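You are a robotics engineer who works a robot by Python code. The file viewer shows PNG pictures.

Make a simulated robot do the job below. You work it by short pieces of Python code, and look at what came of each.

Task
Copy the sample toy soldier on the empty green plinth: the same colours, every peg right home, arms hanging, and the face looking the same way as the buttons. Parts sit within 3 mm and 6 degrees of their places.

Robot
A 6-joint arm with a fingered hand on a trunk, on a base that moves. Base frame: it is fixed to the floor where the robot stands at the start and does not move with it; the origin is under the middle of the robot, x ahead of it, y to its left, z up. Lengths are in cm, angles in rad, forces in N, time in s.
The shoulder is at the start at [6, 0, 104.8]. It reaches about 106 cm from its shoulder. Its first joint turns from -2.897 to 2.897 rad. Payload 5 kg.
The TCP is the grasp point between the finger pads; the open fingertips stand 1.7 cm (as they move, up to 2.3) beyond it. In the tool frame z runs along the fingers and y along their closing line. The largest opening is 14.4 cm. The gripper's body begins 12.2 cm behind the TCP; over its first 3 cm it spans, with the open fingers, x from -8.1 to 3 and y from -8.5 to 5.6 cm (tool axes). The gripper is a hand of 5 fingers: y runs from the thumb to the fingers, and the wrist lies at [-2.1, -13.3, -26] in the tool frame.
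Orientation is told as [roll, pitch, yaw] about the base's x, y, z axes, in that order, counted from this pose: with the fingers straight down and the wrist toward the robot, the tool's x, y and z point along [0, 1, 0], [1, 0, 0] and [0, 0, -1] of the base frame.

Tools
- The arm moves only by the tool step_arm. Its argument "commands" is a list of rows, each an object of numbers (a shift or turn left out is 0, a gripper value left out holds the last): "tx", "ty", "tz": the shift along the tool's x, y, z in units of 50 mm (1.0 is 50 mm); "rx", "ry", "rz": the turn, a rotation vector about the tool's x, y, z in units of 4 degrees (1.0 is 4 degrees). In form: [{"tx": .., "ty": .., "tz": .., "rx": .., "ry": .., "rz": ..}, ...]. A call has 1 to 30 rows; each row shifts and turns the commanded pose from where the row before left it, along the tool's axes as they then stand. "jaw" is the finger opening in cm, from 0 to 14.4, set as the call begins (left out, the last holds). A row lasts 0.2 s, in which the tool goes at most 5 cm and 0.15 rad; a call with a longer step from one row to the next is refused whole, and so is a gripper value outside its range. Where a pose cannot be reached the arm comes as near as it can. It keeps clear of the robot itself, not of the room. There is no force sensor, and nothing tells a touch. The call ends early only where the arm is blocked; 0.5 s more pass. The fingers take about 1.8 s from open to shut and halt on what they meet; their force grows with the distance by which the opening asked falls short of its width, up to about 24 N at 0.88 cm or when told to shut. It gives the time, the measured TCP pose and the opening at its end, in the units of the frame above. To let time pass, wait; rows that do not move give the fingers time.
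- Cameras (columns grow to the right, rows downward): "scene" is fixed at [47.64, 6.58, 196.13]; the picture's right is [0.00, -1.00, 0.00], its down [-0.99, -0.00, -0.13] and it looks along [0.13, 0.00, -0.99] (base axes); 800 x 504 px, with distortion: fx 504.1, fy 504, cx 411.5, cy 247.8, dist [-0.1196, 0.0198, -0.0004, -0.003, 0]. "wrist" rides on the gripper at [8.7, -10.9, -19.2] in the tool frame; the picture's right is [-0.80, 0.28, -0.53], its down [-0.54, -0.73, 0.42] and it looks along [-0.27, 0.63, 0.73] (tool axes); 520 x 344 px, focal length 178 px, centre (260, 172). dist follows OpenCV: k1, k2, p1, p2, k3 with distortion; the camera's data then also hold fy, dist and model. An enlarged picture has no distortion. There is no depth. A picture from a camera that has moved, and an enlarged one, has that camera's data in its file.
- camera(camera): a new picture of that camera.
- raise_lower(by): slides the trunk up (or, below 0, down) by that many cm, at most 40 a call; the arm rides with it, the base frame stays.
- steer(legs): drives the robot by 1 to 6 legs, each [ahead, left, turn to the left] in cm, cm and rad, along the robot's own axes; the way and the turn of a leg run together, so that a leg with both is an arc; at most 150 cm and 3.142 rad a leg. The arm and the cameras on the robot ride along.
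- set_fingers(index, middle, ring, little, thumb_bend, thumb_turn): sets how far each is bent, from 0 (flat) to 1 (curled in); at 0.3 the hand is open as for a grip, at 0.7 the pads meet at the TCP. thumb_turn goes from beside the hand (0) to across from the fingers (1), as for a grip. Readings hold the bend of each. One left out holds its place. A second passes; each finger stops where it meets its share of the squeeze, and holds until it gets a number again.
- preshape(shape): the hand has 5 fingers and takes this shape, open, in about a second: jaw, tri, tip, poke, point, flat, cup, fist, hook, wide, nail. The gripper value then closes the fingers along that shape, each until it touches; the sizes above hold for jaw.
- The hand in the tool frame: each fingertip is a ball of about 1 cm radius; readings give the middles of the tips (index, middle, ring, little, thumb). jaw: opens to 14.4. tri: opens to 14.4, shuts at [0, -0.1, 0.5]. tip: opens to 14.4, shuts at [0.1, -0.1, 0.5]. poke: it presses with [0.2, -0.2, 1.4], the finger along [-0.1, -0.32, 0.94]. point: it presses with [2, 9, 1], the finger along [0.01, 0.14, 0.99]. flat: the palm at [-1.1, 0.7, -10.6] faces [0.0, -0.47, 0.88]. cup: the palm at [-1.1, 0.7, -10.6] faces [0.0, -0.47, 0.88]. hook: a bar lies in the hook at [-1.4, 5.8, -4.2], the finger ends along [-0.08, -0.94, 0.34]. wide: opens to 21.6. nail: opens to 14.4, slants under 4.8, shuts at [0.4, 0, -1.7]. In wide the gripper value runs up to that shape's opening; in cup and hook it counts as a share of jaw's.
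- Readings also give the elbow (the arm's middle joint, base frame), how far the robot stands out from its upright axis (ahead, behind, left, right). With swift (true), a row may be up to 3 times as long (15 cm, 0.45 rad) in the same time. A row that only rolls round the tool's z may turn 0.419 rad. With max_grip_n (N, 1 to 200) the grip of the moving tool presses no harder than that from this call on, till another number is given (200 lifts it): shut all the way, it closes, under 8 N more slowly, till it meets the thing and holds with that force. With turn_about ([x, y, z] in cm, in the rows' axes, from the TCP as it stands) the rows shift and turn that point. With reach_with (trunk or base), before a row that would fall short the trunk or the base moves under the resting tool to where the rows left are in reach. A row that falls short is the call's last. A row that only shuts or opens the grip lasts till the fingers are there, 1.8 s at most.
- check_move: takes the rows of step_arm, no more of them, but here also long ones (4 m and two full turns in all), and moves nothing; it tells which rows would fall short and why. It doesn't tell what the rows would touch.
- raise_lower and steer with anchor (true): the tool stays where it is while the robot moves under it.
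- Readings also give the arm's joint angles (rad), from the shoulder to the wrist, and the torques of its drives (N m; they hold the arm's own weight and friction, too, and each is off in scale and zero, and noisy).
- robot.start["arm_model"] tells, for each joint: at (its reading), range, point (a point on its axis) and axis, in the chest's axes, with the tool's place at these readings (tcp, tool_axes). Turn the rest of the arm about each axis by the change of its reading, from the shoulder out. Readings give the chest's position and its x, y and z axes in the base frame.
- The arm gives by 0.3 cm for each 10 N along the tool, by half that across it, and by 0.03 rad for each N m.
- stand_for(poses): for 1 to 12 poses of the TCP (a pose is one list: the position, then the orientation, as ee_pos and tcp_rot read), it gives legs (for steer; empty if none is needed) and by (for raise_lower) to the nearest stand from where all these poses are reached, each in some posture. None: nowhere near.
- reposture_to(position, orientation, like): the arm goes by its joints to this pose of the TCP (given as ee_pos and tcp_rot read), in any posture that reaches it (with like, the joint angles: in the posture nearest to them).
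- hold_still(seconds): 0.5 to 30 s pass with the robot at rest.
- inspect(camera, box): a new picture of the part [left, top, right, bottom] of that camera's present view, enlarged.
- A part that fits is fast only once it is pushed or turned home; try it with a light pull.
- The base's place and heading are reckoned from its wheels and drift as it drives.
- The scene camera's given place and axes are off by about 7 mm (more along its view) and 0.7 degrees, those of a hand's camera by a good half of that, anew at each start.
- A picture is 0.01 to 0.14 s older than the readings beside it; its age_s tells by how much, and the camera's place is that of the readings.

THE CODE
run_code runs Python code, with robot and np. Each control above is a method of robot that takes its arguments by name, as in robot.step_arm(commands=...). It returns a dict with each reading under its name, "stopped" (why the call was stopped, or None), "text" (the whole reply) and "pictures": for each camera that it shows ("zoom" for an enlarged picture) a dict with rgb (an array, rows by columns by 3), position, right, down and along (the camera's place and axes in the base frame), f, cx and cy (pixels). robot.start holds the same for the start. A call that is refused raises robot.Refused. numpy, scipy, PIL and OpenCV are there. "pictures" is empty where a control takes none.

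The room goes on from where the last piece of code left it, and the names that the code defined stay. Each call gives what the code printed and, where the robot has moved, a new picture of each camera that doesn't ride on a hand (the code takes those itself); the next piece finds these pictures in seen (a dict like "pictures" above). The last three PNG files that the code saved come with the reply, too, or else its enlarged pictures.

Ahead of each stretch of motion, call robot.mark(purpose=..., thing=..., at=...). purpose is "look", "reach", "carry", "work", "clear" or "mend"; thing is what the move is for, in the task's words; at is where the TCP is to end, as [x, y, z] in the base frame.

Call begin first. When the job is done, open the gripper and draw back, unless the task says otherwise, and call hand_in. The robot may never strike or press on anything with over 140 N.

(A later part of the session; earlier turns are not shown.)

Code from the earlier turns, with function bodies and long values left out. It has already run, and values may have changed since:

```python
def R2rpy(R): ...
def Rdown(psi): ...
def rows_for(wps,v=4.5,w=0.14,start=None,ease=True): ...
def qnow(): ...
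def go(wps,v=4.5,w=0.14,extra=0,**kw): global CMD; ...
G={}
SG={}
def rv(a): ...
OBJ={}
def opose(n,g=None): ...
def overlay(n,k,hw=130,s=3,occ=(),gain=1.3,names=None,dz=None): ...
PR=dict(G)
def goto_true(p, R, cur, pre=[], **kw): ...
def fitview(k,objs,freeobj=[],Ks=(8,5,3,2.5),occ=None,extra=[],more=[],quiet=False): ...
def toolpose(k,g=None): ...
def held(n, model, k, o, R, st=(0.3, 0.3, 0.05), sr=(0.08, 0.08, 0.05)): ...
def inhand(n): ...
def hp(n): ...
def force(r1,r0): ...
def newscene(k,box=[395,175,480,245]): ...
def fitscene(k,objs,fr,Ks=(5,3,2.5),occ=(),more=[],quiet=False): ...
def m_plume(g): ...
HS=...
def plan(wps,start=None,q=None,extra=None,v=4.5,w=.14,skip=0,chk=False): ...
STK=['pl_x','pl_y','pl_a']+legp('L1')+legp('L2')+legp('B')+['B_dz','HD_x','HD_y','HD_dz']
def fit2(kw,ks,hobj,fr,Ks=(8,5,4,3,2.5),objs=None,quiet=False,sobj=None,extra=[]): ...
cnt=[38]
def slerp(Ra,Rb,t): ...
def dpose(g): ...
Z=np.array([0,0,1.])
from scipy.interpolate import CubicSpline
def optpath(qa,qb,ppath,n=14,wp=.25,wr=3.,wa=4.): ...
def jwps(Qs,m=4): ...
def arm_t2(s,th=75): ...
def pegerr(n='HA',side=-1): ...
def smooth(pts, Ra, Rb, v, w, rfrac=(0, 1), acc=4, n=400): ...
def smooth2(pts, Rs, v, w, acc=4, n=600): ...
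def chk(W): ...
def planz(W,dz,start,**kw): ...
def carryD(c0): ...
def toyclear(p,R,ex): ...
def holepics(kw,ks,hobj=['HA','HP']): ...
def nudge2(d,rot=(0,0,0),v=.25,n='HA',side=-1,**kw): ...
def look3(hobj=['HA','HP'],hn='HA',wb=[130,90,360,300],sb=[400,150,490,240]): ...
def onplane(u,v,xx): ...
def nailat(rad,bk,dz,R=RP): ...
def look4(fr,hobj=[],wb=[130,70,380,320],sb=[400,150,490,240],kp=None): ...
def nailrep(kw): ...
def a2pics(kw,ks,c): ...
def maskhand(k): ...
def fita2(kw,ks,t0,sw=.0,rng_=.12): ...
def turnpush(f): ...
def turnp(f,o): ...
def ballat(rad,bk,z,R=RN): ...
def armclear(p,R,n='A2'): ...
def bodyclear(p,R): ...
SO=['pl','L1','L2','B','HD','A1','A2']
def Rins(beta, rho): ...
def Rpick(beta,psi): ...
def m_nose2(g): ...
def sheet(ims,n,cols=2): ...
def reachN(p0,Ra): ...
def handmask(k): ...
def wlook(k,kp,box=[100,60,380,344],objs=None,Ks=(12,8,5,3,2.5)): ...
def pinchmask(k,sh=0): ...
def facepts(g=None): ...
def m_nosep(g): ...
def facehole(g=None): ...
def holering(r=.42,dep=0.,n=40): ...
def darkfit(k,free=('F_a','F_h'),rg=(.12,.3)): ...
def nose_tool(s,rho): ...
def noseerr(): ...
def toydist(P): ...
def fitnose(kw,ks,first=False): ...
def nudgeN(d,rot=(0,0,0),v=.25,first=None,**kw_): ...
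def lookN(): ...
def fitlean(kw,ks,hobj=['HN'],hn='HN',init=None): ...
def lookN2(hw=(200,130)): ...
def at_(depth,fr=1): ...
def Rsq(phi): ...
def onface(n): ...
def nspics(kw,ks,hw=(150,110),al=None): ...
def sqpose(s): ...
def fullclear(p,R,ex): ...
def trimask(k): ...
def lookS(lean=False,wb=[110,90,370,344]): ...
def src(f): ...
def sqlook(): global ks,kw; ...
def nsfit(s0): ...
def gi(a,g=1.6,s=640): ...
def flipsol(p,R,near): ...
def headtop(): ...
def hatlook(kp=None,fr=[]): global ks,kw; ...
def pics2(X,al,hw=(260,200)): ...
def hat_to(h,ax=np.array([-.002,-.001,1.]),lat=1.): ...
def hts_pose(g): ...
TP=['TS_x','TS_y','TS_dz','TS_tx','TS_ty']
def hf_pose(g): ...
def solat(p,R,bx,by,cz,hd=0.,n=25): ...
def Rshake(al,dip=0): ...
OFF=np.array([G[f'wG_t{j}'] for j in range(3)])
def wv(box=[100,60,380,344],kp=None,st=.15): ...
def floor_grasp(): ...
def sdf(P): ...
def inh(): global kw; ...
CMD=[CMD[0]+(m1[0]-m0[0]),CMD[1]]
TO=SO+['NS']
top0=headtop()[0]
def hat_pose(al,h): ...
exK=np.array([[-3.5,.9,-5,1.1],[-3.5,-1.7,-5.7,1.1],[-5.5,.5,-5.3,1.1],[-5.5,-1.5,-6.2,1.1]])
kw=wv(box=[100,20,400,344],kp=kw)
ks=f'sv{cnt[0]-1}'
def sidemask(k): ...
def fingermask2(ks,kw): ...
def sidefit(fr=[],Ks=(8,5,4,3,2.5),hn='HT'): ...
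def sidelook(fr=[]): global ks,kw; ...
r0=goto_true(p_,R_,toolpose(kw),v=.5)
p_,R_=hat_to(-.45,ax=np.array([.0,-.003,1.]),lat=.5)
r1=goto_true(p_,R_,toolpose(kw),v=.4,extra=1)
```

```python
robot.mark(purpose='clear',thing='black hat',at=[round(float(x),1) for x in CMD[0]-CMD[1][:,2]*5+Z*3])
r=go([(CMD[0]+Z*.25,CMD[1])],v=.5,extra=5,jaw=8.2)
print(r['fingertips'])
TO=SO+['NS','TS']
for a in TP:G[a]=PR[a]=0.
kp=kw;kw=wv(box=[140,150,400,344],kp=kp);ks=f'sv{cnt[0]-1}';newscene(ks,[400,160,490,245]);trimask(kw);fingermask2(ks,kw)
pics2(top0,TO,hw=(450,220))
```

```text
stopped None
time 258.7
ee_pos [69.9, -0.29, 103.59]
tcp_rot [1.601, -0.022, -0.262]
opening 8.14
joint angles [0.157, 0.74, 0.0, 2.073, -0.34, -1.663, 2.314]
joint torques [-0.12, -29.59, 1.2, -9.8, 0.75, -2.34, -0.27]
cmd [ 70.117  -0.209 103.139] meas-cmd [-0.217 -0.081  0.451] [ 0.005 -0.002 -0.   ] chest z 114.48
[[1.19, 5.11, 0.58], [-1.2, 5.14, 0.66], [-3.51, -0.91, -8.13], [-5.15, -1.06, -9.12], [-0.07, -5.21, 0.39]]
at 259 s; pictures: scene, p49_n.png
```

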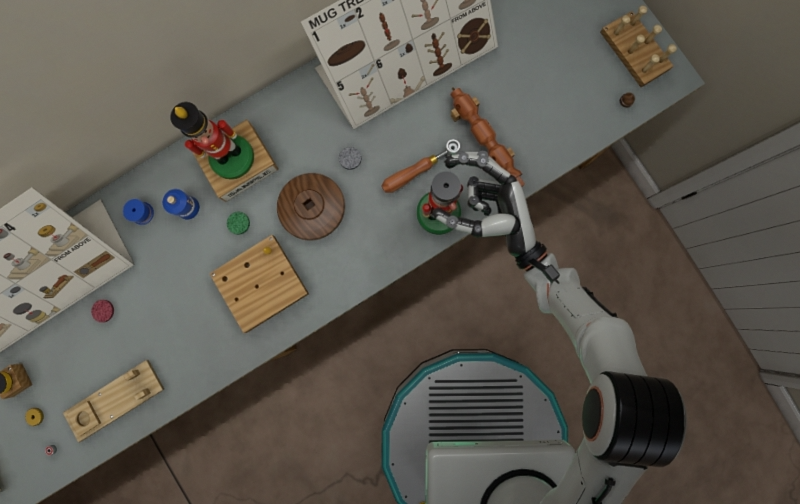

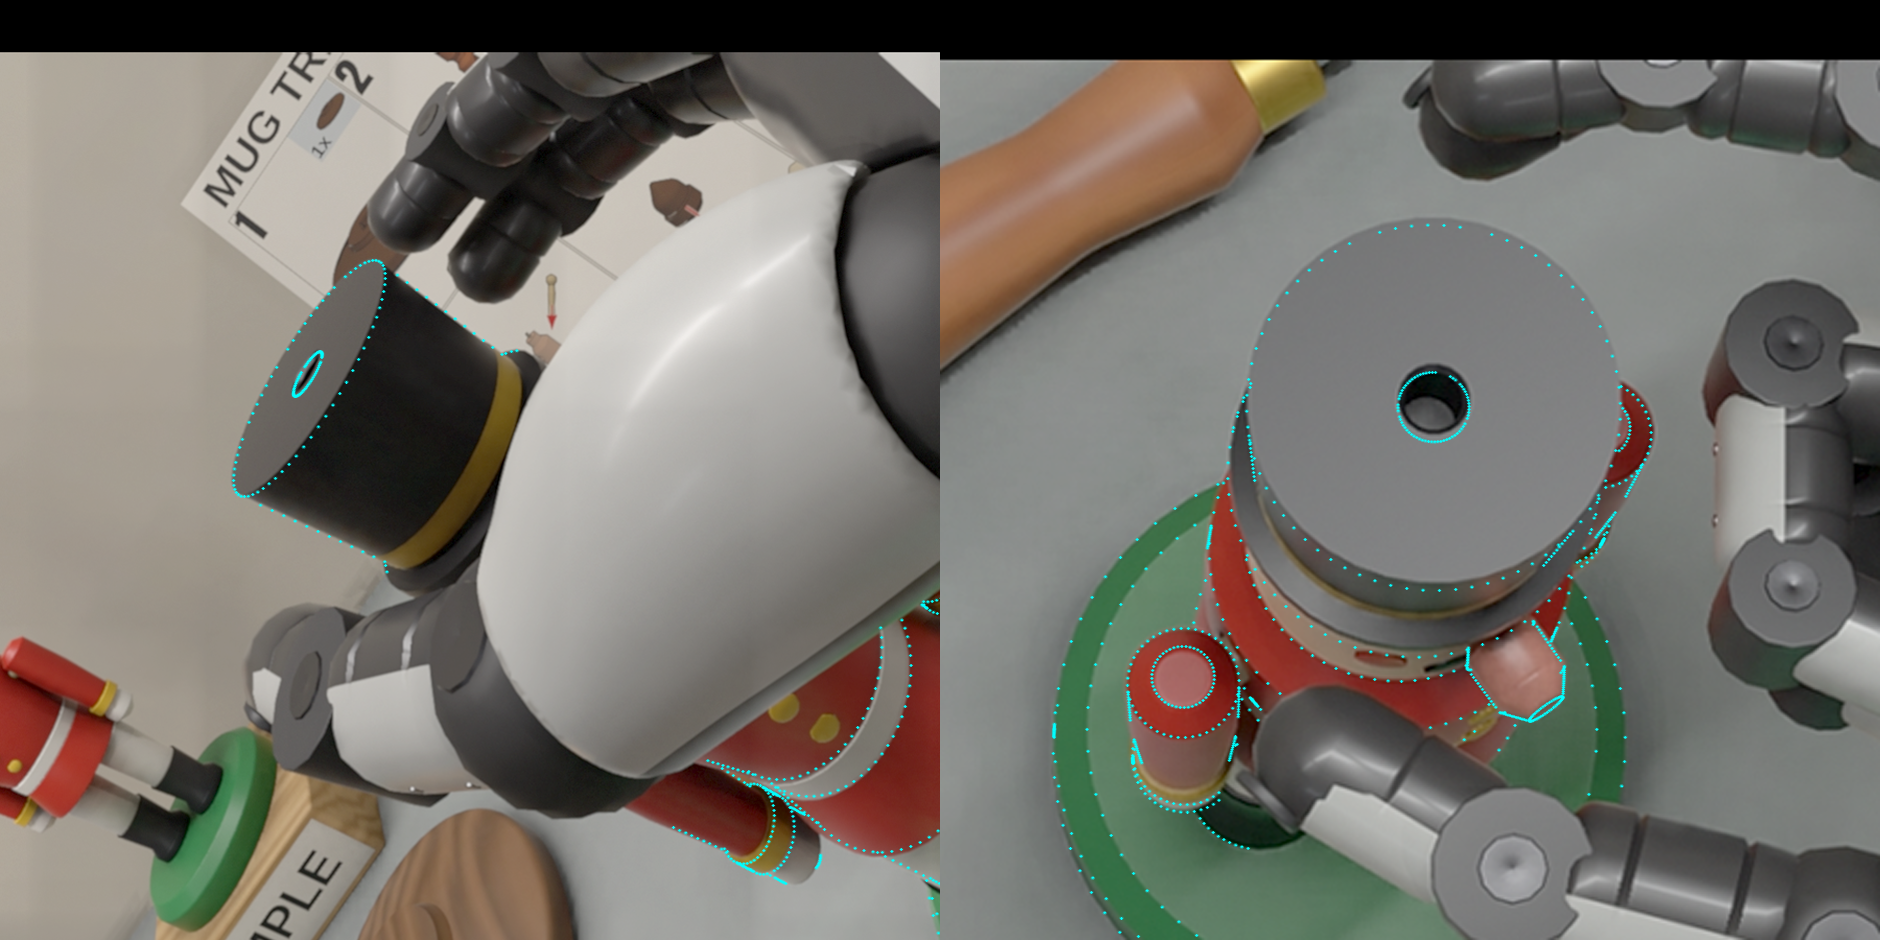

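```python
TOYTOP=106
def toyclear(p,R,ex):
    P=p+ex[:,:3]@R.T-opose('B')[0];rr=np.hypot(P[:,0],P[:,1]);h=P[:,2]
    prof=np.array([(4.9,-3),(4.9,8),(3.9,9.8),(3.9,11),(2.8,12.3),(2.7,16.6),(0,16.6)]);D=[]
    for a,b in zip(prof[:-1],prof[1:]):
        q=np.c_[rr,h];t=np.clip((q-a)@(b-a)/((b-a)@(b-a)),0,1);D.append(np.linalg.norm(q-a-t[:,None]*(b-a),axis=1))
    return np.min(D,0)-ex[:,3]
p0_,R0_=CMD;zt_=R0_[:,2]
RPp=Rdown(80);pl0=opose('plume')[0];cP=np.array([.22,.05,1.95]);pPp=pl0-RPp@cP
W=smooth2([p0_,p0_-zt_*3+Z*1.6,p0_-zt_*5.5+Z*5.5],[R0_,R0_,slerp(R0_,RPp,.06)],3.5,.14,acc=2)
ex8=np.array([[1.35,5.,.5,.95],[-1.1,5.,.5,.95],[.15,-5.35,.4,1.1],[1.35,6.1,-3,1.3],[-1.1,6.1,-3,1.3],[.15,-6.4,-3,1.5]])
print([round(float(toyclear(p_+[-.3,.1,.45],R_,np.vstack([ex8,exK,HS[9:]])).min()),1) for p_,R_ in W])
r=go(W,v=4.9,w=.149)
kp=kw;kw=wv(box=[140,120,400,344],kp=kp);ks=f'sv{cnt[0]-1}';newscene(ks,[400,160,490,245]);trimask(kw);fingermask2(ks,kw)
for a in STK:PR[a]=G[a]
fitscene(ks,TO,['pl_x','pl_y','B_x','B_y','B_tx','B_ty','HD_x','HD_y','TS_x','TS_y'],occ=TO,Ks=(8,6,4,3,2.5))
pics2(top0,TO,hw=(450,220))
qa=qnow();ph=pPp-OFF+Z*3.9;qb=flipsol(ph,RPp,qa);print(qa,qb)
gp=np.array([CMD[0],[63,-3,112.5],[58,9,112],[56.5,25,103.5],ph+[-.6,-2,5],ph])
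dd=np.r_[0,np.cumsum(np.linalg.norm(np.diff(gp,axis=0),axis=1))];cs=CubicSpline(dd/dd[-1],gp,bc_type='natural')
Qs=optpath(qa,qb,cs,wr=4.);W=jwps(Qs,8)
for p_,R_ in W[7::8]:print(np.round(p_,1),np.round(R_[:,2],2),np.round(R_[:,0],2),round(float(toyclear(p_+OFF,R_,np.vstack([HS,ex8,exK])).min()),1))
```

```text
[0.7, 1.7, 2.9, 3.8, 4.3]
stopped None
time 260.3
ee_pos [68.39, -5.59, 109.04]
tcp_rot [1.521, -0.094, -0.182]
opening 8.15
joint angles [0.307, 0.602, 0.0, 2.063, -0.607, -1.625, 2.372]
joint torques [0.03, -27.72, 0.83, -11.49, 1.39, -2.13, -0.21]
cmd [ 68.697  -5.521 108.502] meas-cmd [-0.307 -0.069  0.538] [0.    0.001 0.001] chest z 114.48
[(('pl', 'sv104'), 168, 0.14), (('L1', 'sv104'), 34, 0.13), (('B', 'sv104'), 144, 0.23), (('HD', 'sv104'), 22, 0.06), (('A1', 'sv104'), 221, 0.76), (('A2', 'sv104'), 81, 0.63), (('NS', 'sv104'), 127, 0.32), (('TS', 'sv104'), 206, 0.13)]
{'pl_x': (69.52, 0.005), 'pl_y': (0.303, 0.005), 'B_x': (-0.016, 0.009), 'B_y': (0.005, 0.008), 'B_tx': (0.001, 0.001), 'B_ty': (-0.001, 0.001), 'HD_x': (0.017, 0.01), 'HD_y': (-0.011, 0.009), 'TS_x': (0.046, 0.009), 'TS_y': (-0.017, 0.009)}
[ 0.307  0.602  2.063 -0.607 -1.625  2.372] [-0.652  0.898  1.243 -2.193 -0.742  2.049]
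[ 65.5  -4.4 110.7] [ 0.1   0.99 -0.14] [-0.15  0.15  0.98] 3.4
[ 62.6  -2.2 112.5] [ 0.02  0.97 -0.23] [-0.23  0.23  0.95] 5.3
[ 60.4   1.3 113.2] [-0.06  0.94 -0.33] [-0.3   0.3   0.91] 6.1
[ 58.9   5.6 112.8] [-0.13  0.9  -0.42] [-0.38  0.35  0.86] 4.9
[ 57.8  10.  111.7] [-0.19  0.83 -0.52] [-0.46  0.39  0.8 ] 4.7
[ 57.  14. 110.] [-0.24  0.76 -0.61] [-0.54  0.42  0.73] 5.8
[ 56.4  17.8 108. ] [-0.27  0.67 -0.69] [-0.62  0.43  0.65] 7.2
[ 56.2  21.4 105.8] [-0.28  0.57 -0.77] [-0.7   0.43  0.57] 9.5
[ 56.5  25.  103.5] [-0.27  0.48 -0.84] [-0.77  0.41  0.48] 11.4
[ 57.3  28.7 101.3] [-0.24  0.38 -0.89] [-0.83  0.39  0.39] 12.0
[58.4 32.2 98.9] [-0.2   0.28 -0.94] [-0.89  0.35  0.29] 13.4
[59.4 35.2 96.1] [-0.14  0.19 -0.97] [-0.93  0.3   0.19] 15.4
[60.2 37.5 92.6] [-0.07  0.09 -0.99] [-0.97  0.24  0.09] 17.7
[60.6 39.  88.6] [ 0.  0. -1.] [-0.98  0.17 -0.  ] 20.0
at 260 s; pictures: scene, p50_n.png
```

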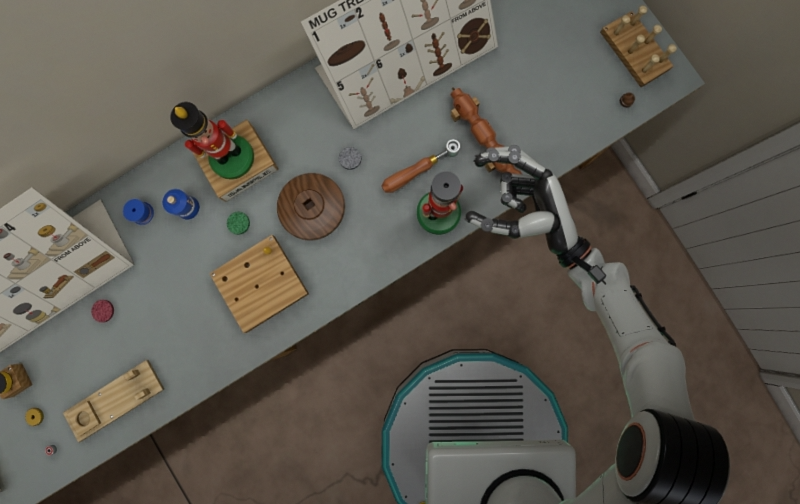

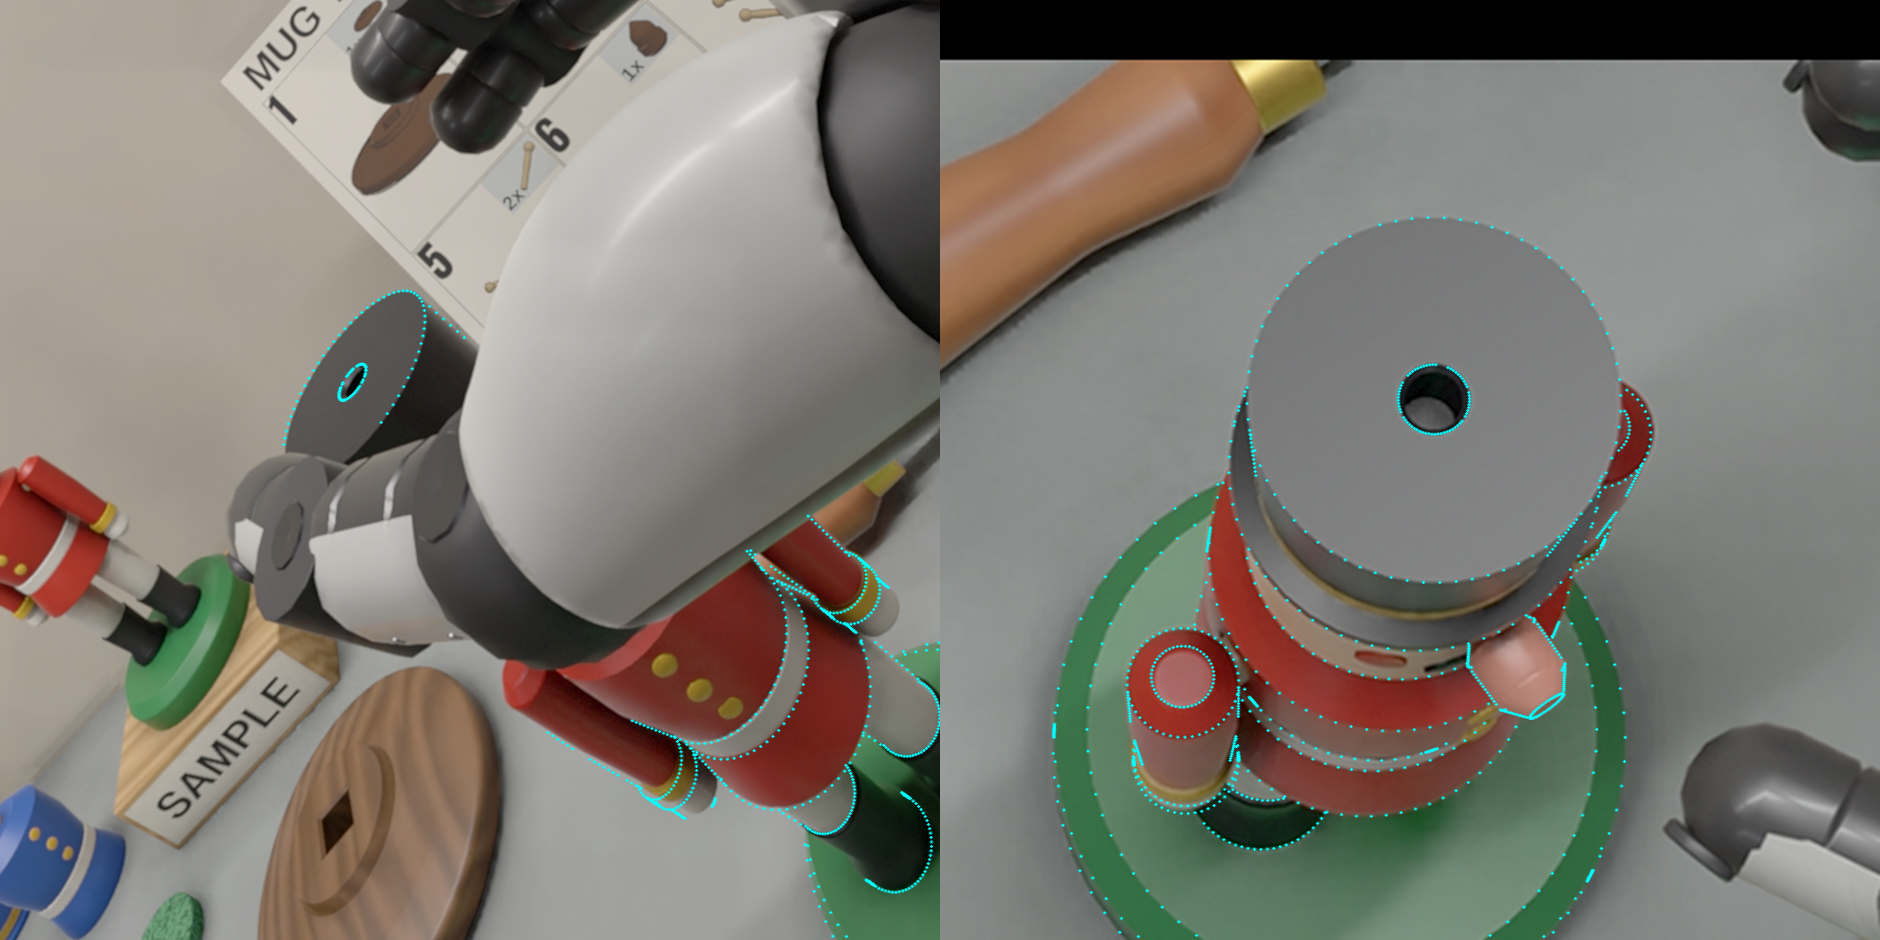

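```python
sel=W[7::8];lift=[.8,.8,.6,.5,.4,.3,.2,.1]+[0]*6
W2=smooth2([CMD[0]]+[p_+Z*l for (p_,R_),l in zip(sel,lift)],[CMD[1]]+[R_ for p_,R_ in sel],4.,.125,acc=3);print(len(W2))
Q=plan(W2,v=4.9,w=.149,extra=exK);cl=[round(float(toyclear(p_+OFF,R_,np.vstack([HS,ex8,exK])).min()),1) for p_,R_ in W2];print(cl)
t=robot.check_move(commands=rows_for(W2,4.9,.149)[0])['text'];print(t)
assert 'every row is in reach' in t and min(cl)>2.3
robot.mark(purpose='reach',thing='yellow plume',at=[round(float(x),1) for x in pPp])
r=go(W2,v=4.9,w=.149,jaw=4.2)
kw=wv();fitview(kw,['plume','hoA','hoB','hoR','hoL','hoN'],Ks=(20,14,8,5,3,2.5),occ=['plume']);x,R=toolpose(kw);print(x,R2rpy(R),R.T@(pl0-x))
sheet([overlay('plume',kw,hw=330,s=1.4,names=['plume','hoA','hoB','hoR','hoL','hoN'])],'f.png',1)
```

```text
20
rows 20 max err 0.00 max dq 0.13 min|q5| 0.74 end [-0.652  0.898  1.243 -2.193 -0.742  2.049]
{'board': (4.3, 19, 2), 'plume': (1.1, 19, 0), 'toy': (2.5, 0, 1), 'mugbase': (5.8, 19, 2)}
[2.4, 3.2, 4.6, 6.1, 6.7, 5.8, 5.1, 5.1, 6.0, 7.0, 8.6, 11.0, 11.7, 12.1, 13.4, 15.1, 17.1, 18.5, 19.5, 20.0]
every row is in reach
fingertips at the last pose, as now bent (base frame): [[60.2, 44.3, 88.6], [62.5, 43.8, 88.6], [63.7, 37.4, 97.1], [65.3, 36.9, 98.0], [59.5, 33.9, 88.7]]
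stopped None
time 264.9
ee_pos [60.53, 39.15, 89.2]
tcp_rot [-0.005, 0.0, 1.396]
opening 4.12
joint angles [-0.654, 0.883, 0.0, 1.255, -2.199, -0.738, 2.054]
joint torques [-0.18, -38.9, 1.07, -16.0, 1.39, 1.06, 0.04]
cmd [60.646 38.998 88.618] meas-cmd [-0.116  0.152  0.582] [-0.001 -0.005 -0.   ] chest z 114.51
[(('plume', 'w105'), 162, 0.58), (('hoA', 'w105'), 48, 0.55), (('hoB', 'w105'), 48, 1.31), (('hoR', 'w105'), 48, 0.38), (('hoL', 'w105'), 48, 0.22), (('hoN', 'w105'), 48, 0.52)]
{'w105_t0': (-0.309, 0.012), 'w105_t1': (0.15, 0.008), 'w105_t2': (0.005, 0.018), 'w105_r0': (0.005, 0.001), 'w105_r1': (-0.001, 0.001), 'w105_r2': (-0.0, 0.001)}
[60.247 39.421 89.142] [-0.004 -0.002  1.397] [ 0.054 -0.048  6.431]
at 265 s; pictures: scene, p51_f.png
```

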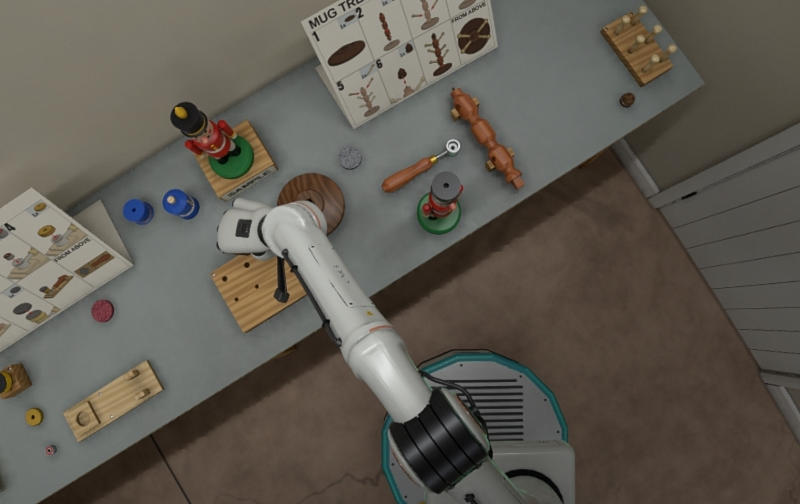

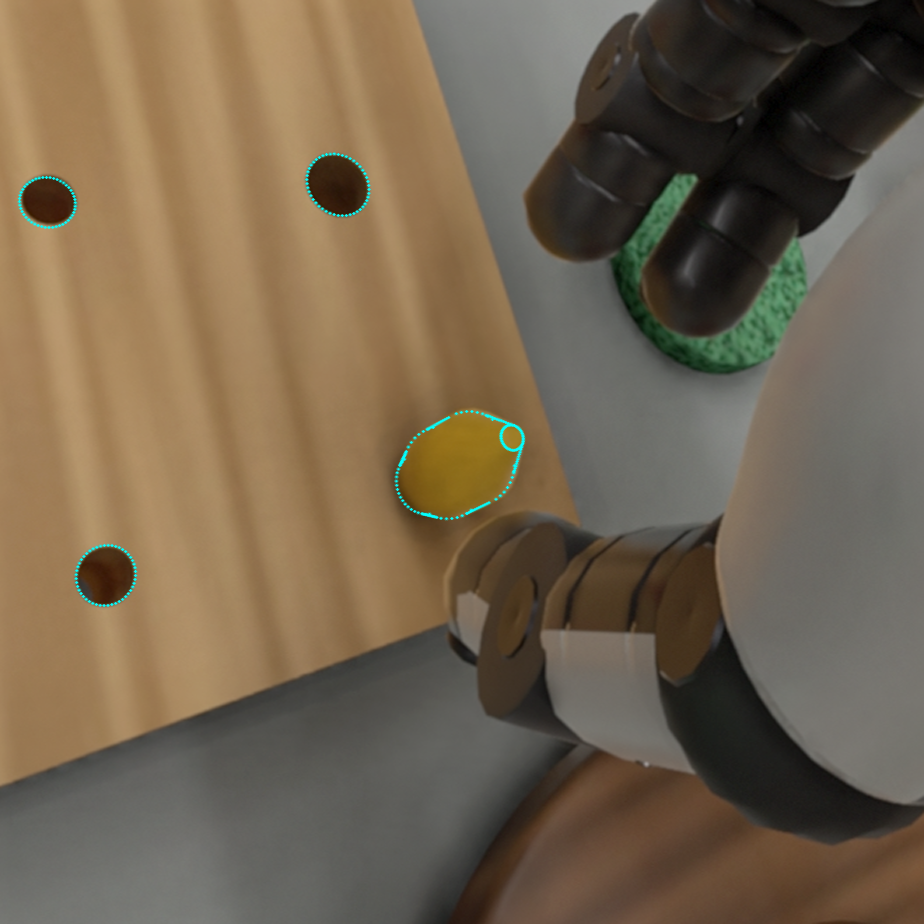

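```python
LMp=['plume','hoA','hoB','hoR','hoL','hoN']
r=goto_true(pPp+Z*.04,RPp,toolpose(kw),v=1.8,jaw=3.4)
kw=wv(kp=kw);fitview(kw,LMp,Ks=(12,8,5,3,2.5),occ=['plume']);x,R=toolpose(kw);print(x,R2rpy(R),'plume in tool',R.T@(pl0-x),r['fingertips'])
sheet([overlay('plume',kw,hw=330,s=1.4,names=LMp)],'f.png',1)
```

```text
stopped None
time 266.9
ee_pos [60.73, 38.97, 84.69]
tcp_rot [-0.005, 0.0, 1.393]
opening 3.43
joint angles [-0.653, 0.949, 0.0, 1.251, -2.147, -0.686, 1.958]
joint torques [0.51, -38.72, 1.27, -15.88, 1.17, 0.69, 0.09]
cmd [60.818 38.883 84.177] meas-cmd [-0.088  0.087  0.513] [ 0.001 -0.009 -0.003] chest z 114.51
[(('plume', 'w106'), 168, 0.74), (('hoA', 'w106'), 48, 0.49), (('hoB', 'w106'), 48, 1.4), (('hoR', 'w106'), 48, 0.44), (('hoL', 'w106'), 48, 0.19), (('hoN', 'w106'), 48, 0.5)]
{'w106_t0': (-0.341, 0.006), 'w106_t1': (0.136, 0.007), 'w106_t2': (0.002, 0.015), 'w106_r0': (0.006, 0.001), 'w106_r1': (-0.001, 0.001), 'w106_r2': (0.001, 0.001)}
[60.362 39.279 84.792] [-0.003 -0.004  1.396] plume in tool [0.174 0.077 2.08 ] [[1.16, 2.68, 0.47], [-1.3, 2.7, 0.46], [-3.57, -1.0, -7.89], [-5.09, -1.11, -8.75], [-0.05, -2.93, 0.41]]
at 267 s; pictures: scene, p52_f.png
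```

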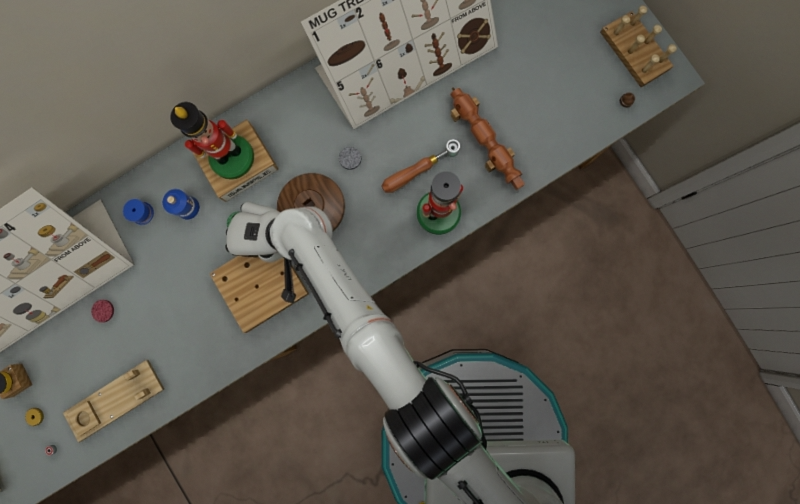

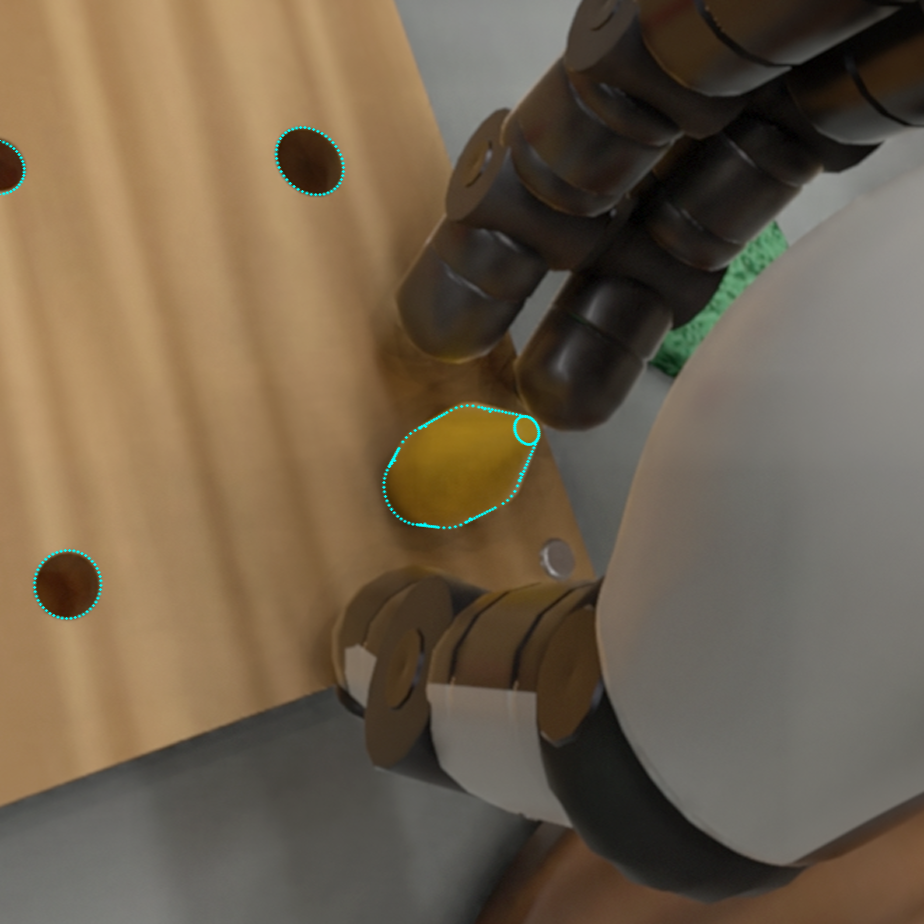

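```python
r=go([(CMD[0]-Z*.16,CMD[1])],v=.5,extra=7,jaw=0.2,max_grip_n=7);print(r['fingertips'])
kw=wv(kp=kw);fitview(kw,LMp[1:],Ks=(8,5,3,2.5),occ=['plume'],quiet=True);x,R=toolpose(kw)
held('HPm',m_plume,kw,R.T@(pl0-x),R.T,st=(.2,.2,.1),sr=(.06,.06,.001))
pinchmask(kw);fitscene(kw,['HPm'],hp('HPm'),Ks=(10,6,4,3),occ=['HPm']);print(inhand('HPm')[0],inhand('HPm')[1][:,2],opose('HPm')[0]-pl0)
sheet([overlay('HPm',kw,hw=230,s=2,names=['HPm']+LMp[1:])],'f.png',1)
```

```text
stopped None
time 269.0
ee_pos [60.61, 38.85, 84.52]
tcp_rot [-0.005, 0.0, 1.393]
opening 0.73
joint angles [-0.651, 0.953, 0.0, 1.251, -2.145, -0.684, 1.955]
joint torques [-0.23, -39.29, 1.39, -16.14, 1.3, 0.7, 0.1]
cmd [60.818 38.883 84.017] meas-cmd [-0.208 -0.033  0.503] [ 0.001 -0.009 -0.003] chest z 114.51
[[1.16, 1.5, 0.52], [-1.14, 1.25, 0.42], [-3.49, -0.98, -8.76], [-5.08, -0.98, -9.55], [-0.01, -1.54, 0.42]]
[(('HPm', 'w107'), 114, 0.41)]
{'HPm_t0': (0.228, 0.032), 'HPm_t1': (0.166, 0.054), 'HPm_t2': (1.857, 0.088), 'HPm_r0': (-0.021, 0.006), 'HPm_r1': (0.012, 0.005), 'HPm_r2': (0.0, 0.001)}
[0.228 0.166 1.857] [-0.017 -0.02  -1.   ] [-0.012  0.057  0.072]
at 269 s; pictures: scene, p53_f.png
```

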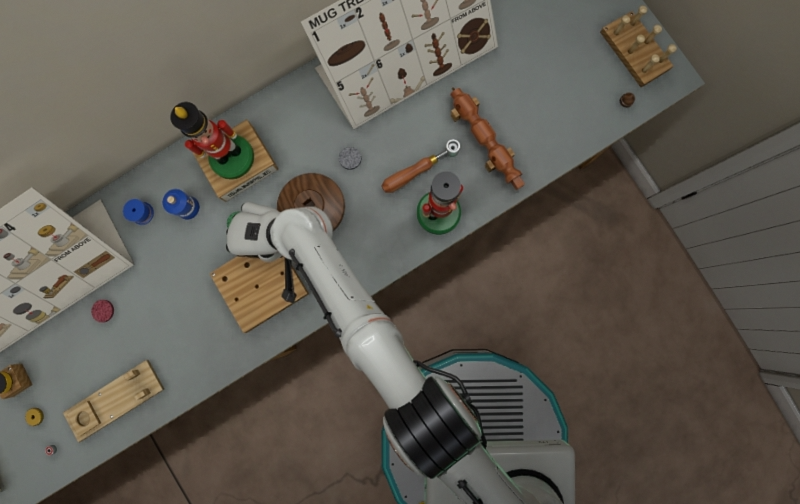

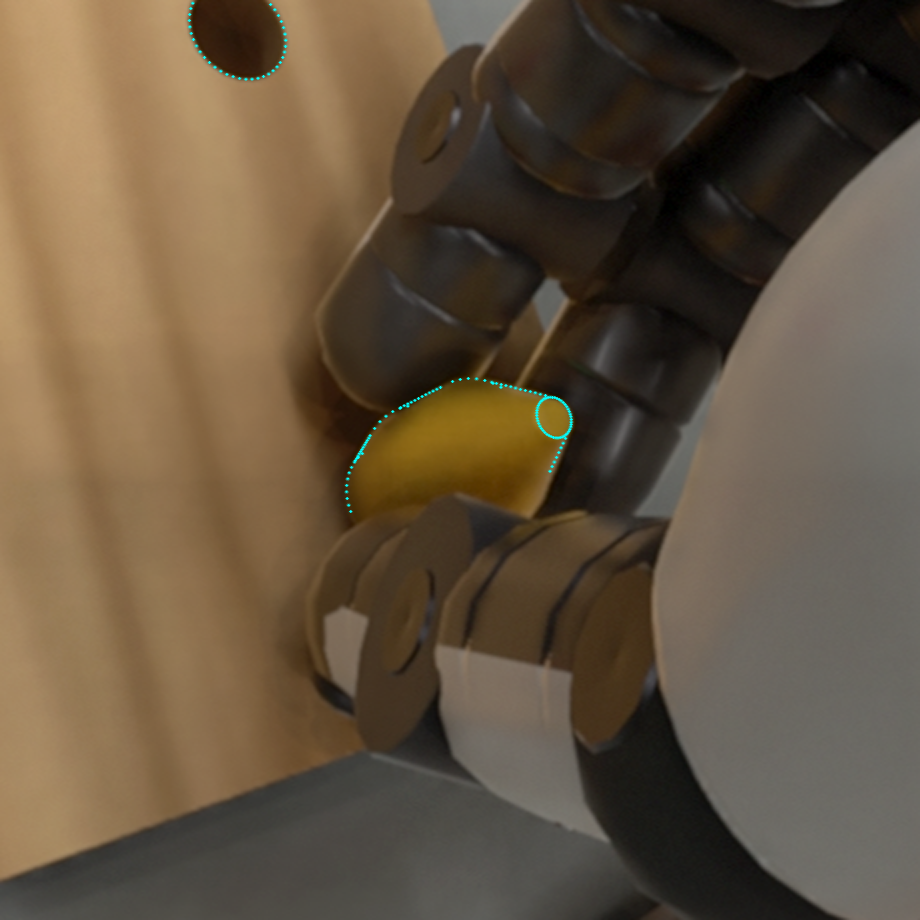

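```python
def hattop():
    o,R=opose('TS');return o+R[:,2]*G['t_h'],R
htop=hattop()[0]
robot.mark(purpose='carry',thing='yellow plume',at=[round(float(x),1) for x in htop+Z*1.9])
r=go([(CMD[0]+Z*.6,CMD[1]),(CMD[0]+Z*1.4,CMD[1]),(CMD[0]+Z*2.4,CMD[1]),(CMD[0]+Z*3.6,CMD[1])],v=4.9);print(r['fingertips'])
kw=wv(kp=kw);OBJ['HPm']['k']=kw;pinchmask(kw)
for a in hp('HPm'):PR[a]=G[a]
fitview(kw,LMp[1:],Ks=(8,5,3,2.5),occ=['HPm'],quiet=True)
fitscene(kw,['HPm'],hp('HPm'),Ks=(10,6,4,3),occ=['HPm']);print(inhand('HPm')[0],inhand('HPm')[1][:,2],opose('HPm')[0]-pl0)
sheet([overlay('HPm',kw,hw=200,s=2.3,names=['HPm'],dz=0.)],'f.png',1)
```

```text
stopped None
time 270.3
ee_pos [60.56, 38.97, 87.92]
tcp_rot [-0.004, -0.001, 1.396]
opening 0.74
joint angles [-0.653, 0.897, 0.0, 1.257, -2.185, -0.726, 2.028]
joint torques [0.59, -38.78, 1.61, -16.21, 1.5, 0.84, -0.07]
cmd [60.818 38.883 87.617] meas-cmd [-0.258  0.087  0.303] [ 0.002 -0.008 -0.   ] chest z 114.51
[[1.19, 1.52, 0.69], [-1.14, 1.25, 0.42], [-3.46, -0.55, -9.31], [-5.34, -0.66, -9.97], [-0.01, -1.54, 0.42]]
[(('HPm', 'w108'), 115, 0.35)]
{'HPm_t0': (0.19, 0.032), 'HPm_t1': (0.107, 0.054), 'HPm_t2': (1.786, 0.087), 'HPm_r0': (0.009, 0.006), 'HPm_r1': (-0.017, 0.005), 'HPm_r2': (0.0, 0.001)}
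[0.19  0.107 1.786] [ 0.012  0.01  -1.   ] [-0.019  0.038  3.691]
at 270 s; pictures: scene, p54_f.png
```

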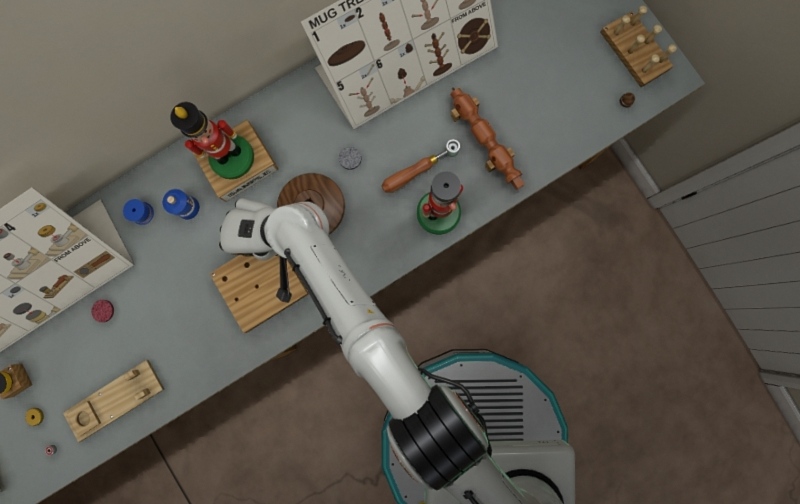

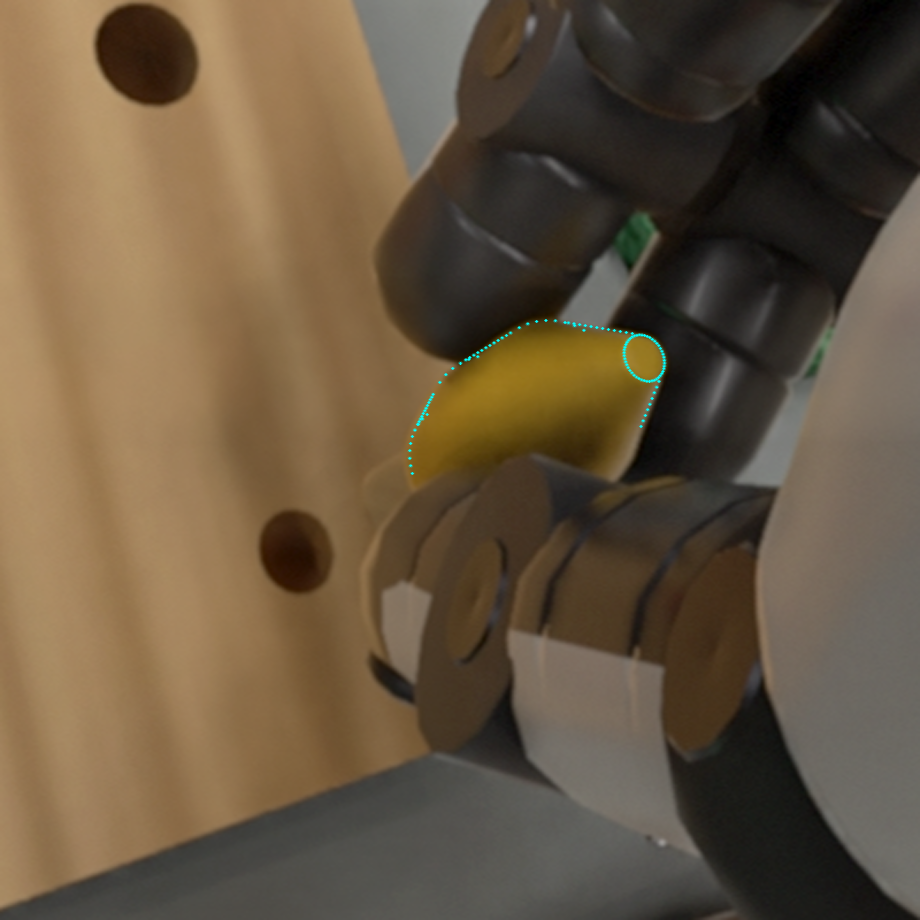

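```python
def m_plumep(g):
    pr=[(g['k_r']-.1,-g['k_l']),(g['k_r'],-g['k_l']+.12),(g['k_r'],-.001),(g['f_r0'],0),(g['f_r1'],g['f_h1']),(g['f_r2'],g['f_h2']),(g['f_r3'],g['f_h'])]
    return dict(prof=pr,circ=[p_+(0,'sil') for p_ in(pr[0],pr[1],pr[3],pr[4],pr[5])]+[pr[6]],sil=[0,1,3,4,5],small=True)
G['k_r']=PR['k_r']=.39;SG['k_r']=.01;G['k_l']=PR['k_l']=1.3;SG['k_l']=.3
OBJ['HPm']['m']=m_plumep
RPq=Rdown(70);oh_,Rh_=inhand('HPm');pPq=htop-RPq@oh_
offc=np.array([.25,-.3,-.3])
p0_,R0_=CMD
pts=[p0_,p0_+np.array([.5,-3,9]),np.array([64,22,110]),pPq+offc+np.array([-1.5,5,6]),pPq+offc+Z*2.9]
Rs=[R0_,slerp(R0_,RPq,.1),slerp(R0_,RPq,.55),slerp(R0_,RPq,.95),RPq]
W=smooth2(pts,Rs,4.,.14,acc=4)
exP=np.array([[.2,.1,3.4,.4],[.2,.1,2.5,.5]])
cl=[round(float(toyclear(p_-offc,R_,np.vstack([HS,exP])).min()),1) for p_,R_ in W];print(cl)
Q=plan(W,v=4.9,w=.149,extra=exP);t=robot.check_move(commands=rows_for(W,4.9,.149)[0])['text'];print(t)
assert 'every row is in reach' in t and min(cl)>.7
r=go(W,v=4.9,w=.149)
def pllook(fr=[],Ks=(8,5,4,3,2.5),kp=None):
    global kw,ks
    kw=wv(box=[110,110,360,344],kp=kp);OBJ['HPm']['k']=kw;ks=f'sv{cnt[0]-1}';newscene(ks,[400,160,490,245]);pinchmask(kw)
    for j in range(3):SG[f'{kw}_r{j}']=.004
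    for a in hp('HPm')+fr:PR[a]=G[a]
    fitview(kw,TO,Ks=(14,10,6,4,3),occ=TO+['HPm'],quiet=True)
    fit2(kw,ks,['HPm'],hp('HPm')+fr,objs=TO,Ks=Ks)
    x,R=toolpose(kw);o,Ro=opose('HPm');t,Rt=hattop()
    print('tool',x,'inhand',inhand('HPm')[0],inhand('HPm')[1][:,2]);print('base-top',o-t,'peg tip',o-Ro[:,2]*G['k_l']-t,'axis',Ro[:,2],'hat axis',Rt[:,2])
pllook();pics2(htop+Z*1.5,TO+['HPm'],hw=(220,150))
```

```text
[19.7, 19.9, 20.3, 21.0, 21.8, 22.6, 21.7, 19.5, 17.5, 15.6, 13.6, 11.3, 9.0, 5.9, 3.5, 2.2, 1.3, 0.9]
rows 18 max err 0.00 max dq 0.06 min|q5| 0.75 end [-0.027  0.476  1.383 -2.099 -1.319  2.06 ]
{'table': (4.4, 0, 21), 'board': (1.8, 0, 21), 'plume': (-0.6, 0, 22), 'toy': (0.5, 17, 21), 'mugbase': (5.4, 0, 2), 'apron': (4.4, 0, 21)}
every row is in reach
fingertips at the last pose, as now bent (base frame): [[69.0, 1.6, 110.2], [71.2, 0.5, 110.3], [72.6, -2.0, 120.1], [74.3, -2.7, 120.8], [69.1, -1.6, 110.4]]
stopped None
time 274.2
ee_pos [69.55, -0.14, 110.85]
tcp_rot [-0.003, -0.003, 1.223]
opening 0.73
joint angles [-0.026, 0.457, 0.0, 1.395, -2.096, -1.321, 2.059]
joint torques [-0.76, -30.9, 1.93, -17.09, 2.02, 0.96, 0.12]
cmd [ 69.949  -0.198 110.254] meas-cmd [-0.399  0.058  0.596] [ 0.002 -0.004  0.001] chest z 114.65
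[(('pl', 'w109'), 139, 0.23), (('L1', 'w109'), 40, 0.1), (('L2', 'w109'), 54, 0.11), (('B', 'w109'), 179, 0.51), (('HD', 'w109'), 29, 0.31), (('A1', 'w109'), 179, 0.79), (('A2', 'w109'), 187, 0.86), (('NS', 'w109'), 143, 0.55), (('TS', 'w109'), 124, 0.47), (('HPm', 'w109'), 140, 0.49), (('pl', 'sv109'), 168, 0.13), (('L1', 'sv109'), 34, 0.15), (('B', 'sv109'), 145, 0.26), (('HD', 'sv109'), 22, 0.06), (('A1', 'sv109'), 219, 0.77), (('A2', 'sv109'), 64, 0.57), (('NS', 'sv109'), 125, 0.2), (('TS', 'sv109'), 114, 0.23), (('HPm', 'sv109'), 83, 0.44)]
{'w109_t0': (-0.107, 0.01), 'w109_t1': (0.218, 0.007), 'w109_t2': (-0.085, 0.022), 'w109_r0': (0.0, 0.0), 'w109_r1': (0.0, 0.0), 'w109_r2': (0.0, 0.001), 'HPm_t0': (0.234, 0.008), 'HPm_t1': (0.063, 0.012), 'HPm_t2': (1.797, 0.019), 'HPm_r0': (0.028, 0.003), 'HPm_r1': (-0.005, 0.002), 'HPm_r2': (0.0, 0.001)}
tool [ 69.524   0.145 110.825] inhand [0.234 0.063 1.797] [ 0.     0.029 -1.   ]
base-top [-0.225  0.017  3.16 ] peg tip [-0.233 -0.017  1.86 ] axis [0.006 0.027 1.   ] hat axis [-0.001 -0.001  1.   ]
at 274 s; pictures: scene, p55_n.png
```

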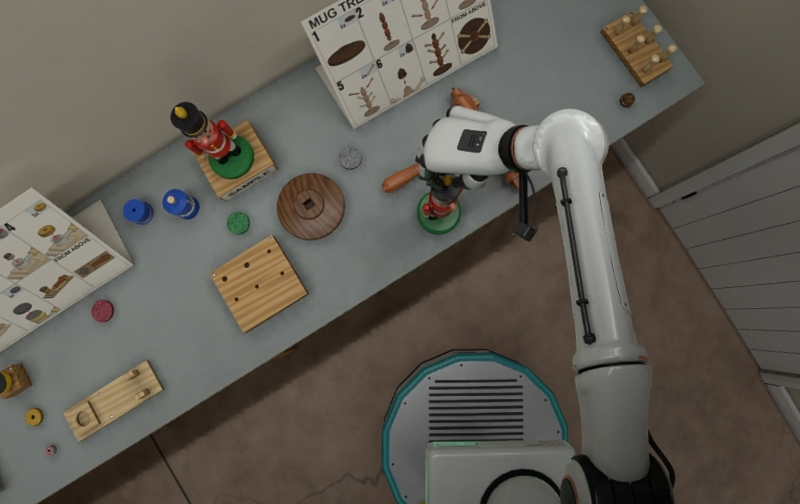

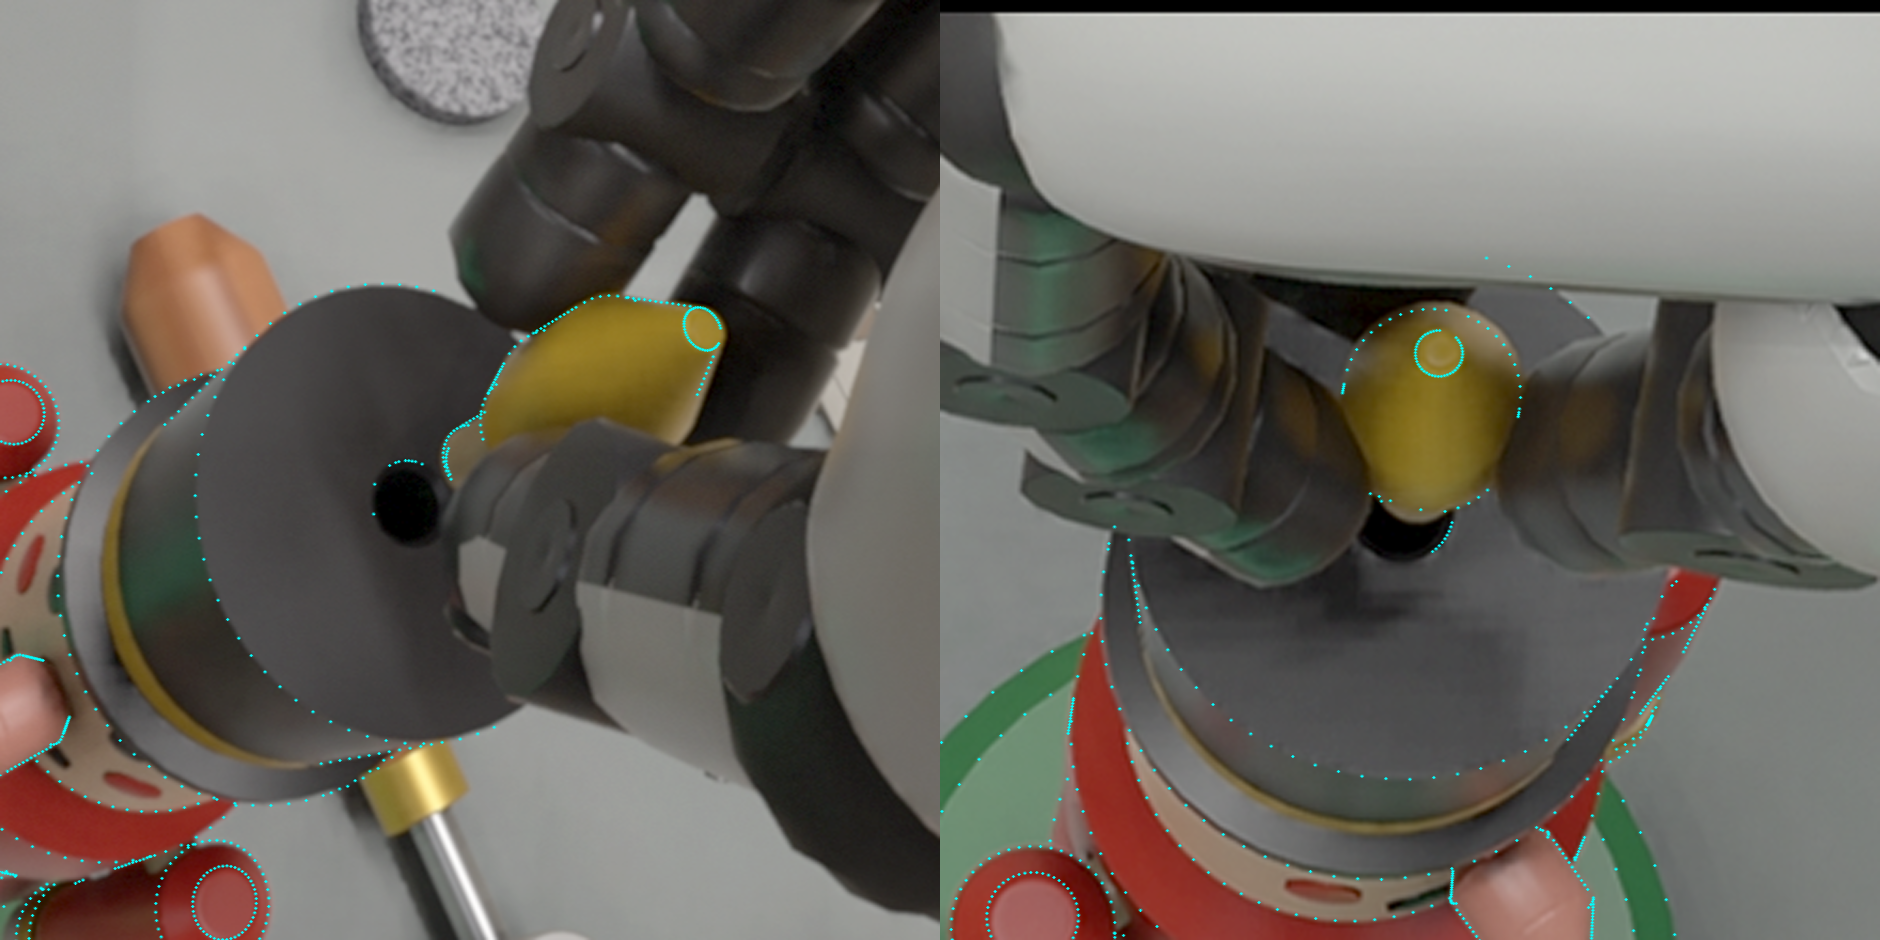

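```python
fit2(kw,ks,['HPm'],hp('HPm')+['k_l'],objs=TO,Ks=(4,3,2.5),quiet=True);print(G['k_l'])
def pl_to(h,ax=np.array([0,0.,1.]),lat=1.,fr=1.):
    # put the peg tip on the hole axis, plume base h over the hat top
    x,R=toolpose(kw);o,Ro=opose('HPm');t,_=hattop();tip=o-Ro[:,2]*G['k_l']
    D=rv(fr*np.cross(Ro[:,2],ax));tgt=t+ax*(h-G['k_l']);tgt[:2]=tip[:2]+lat*(tgt[:2]-tip[:2])
    return tgt+D@(x-tip),D@R
p_,R_=pl_to(G['k_l']+.45,fr=.8)
r0=goto_true(p_,R_,toolpose(kw),v=.9)
pllook(kp=kw);pics2(htop+Z*1.,TO+['HPm'],hw=(200,130))
```

```text
1.4355087033102516
stopped None
time 275.1
ee_pos [69.64, -0.29, 109.59]
tcp_rot [0.003, -0.016, 1.224]
opening 0.73
joint angles [-0.017, 0.473, 0.0, 1.408, -2.077, -1.306, 2.025]
joint torques [0.24, -31.36, 1.44, -16.31, 2.22, 0.77, 0.01]
cmd [ 70.155  -0.25  108.966] meas-cmd [-0.515 -0.04   0.624] [-0.002 -0.003  0.002] chest z 114.65
[(('pl', 'w110'), 140, 0.2), (('L1', 'w110'), 42, 0.1), (('L2', 'w110'), 62, 0.16), (('B', 'w110'), 182, 0.6), (('HD', 'w110'), 29, 0.34), (('A1', 'w110'), 165, 0.76), (('A2', 'w110'), 192, 0.82), (('NS', 'w110'), 143, 0.47), (('TS', 'w110'), 116, 0.53), (('HPm', 'w110'), 117, 0.5), (('pl', 'sv110'), 168, 0.13), (('L1', 'sv110'), 34, 0.14), (('B', 'sv110'), 145, 0.26), (('HD', 'sv110'), 22, 0.07), (('A1', 'sv110'), 219, 0.76), (('A2', 'sv110'), 61, 0.58), (('NS', 'sv110'), 126, 0.2), (('TS', 'sv110'), 123, 0.18), (('HPm', 'sv110'), 92, 0.42)]
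{'w110_t0': (-0.108, 0.01), 'w110_t1': (0.173, 0.007), 'w110_t2': (-0.08, 0.021), 'w110_r0': (-0.0, 0.0), 'w110_r1': (0.001, 0.0), 'w110_r2': (-0.001, 0.001), 'HPm_t0': (0.189, 0.008), 'HPm_t1': (0.123, 0.011), 'HPm_t2': (1.86, 0.018), 'HPm_r0': (0.021, 0.003), 'HPm_r1': (-0.012, 0.002), 'HPm_r2': (0.0, 0.001)}
tool [ 69.701   0.084 109.463] inhand [0.189 0.123 1.86 ] [ 0.007  0.022 -1.   ]
base-top [0.009 0.025 1.739] peg tip [0.007 0.014 0.303] axis [0.001 0.008 1.   ] hat axis [-0.001 -0.001  1.   ]
at 275 s; pictures: scene, p56_n.png
```

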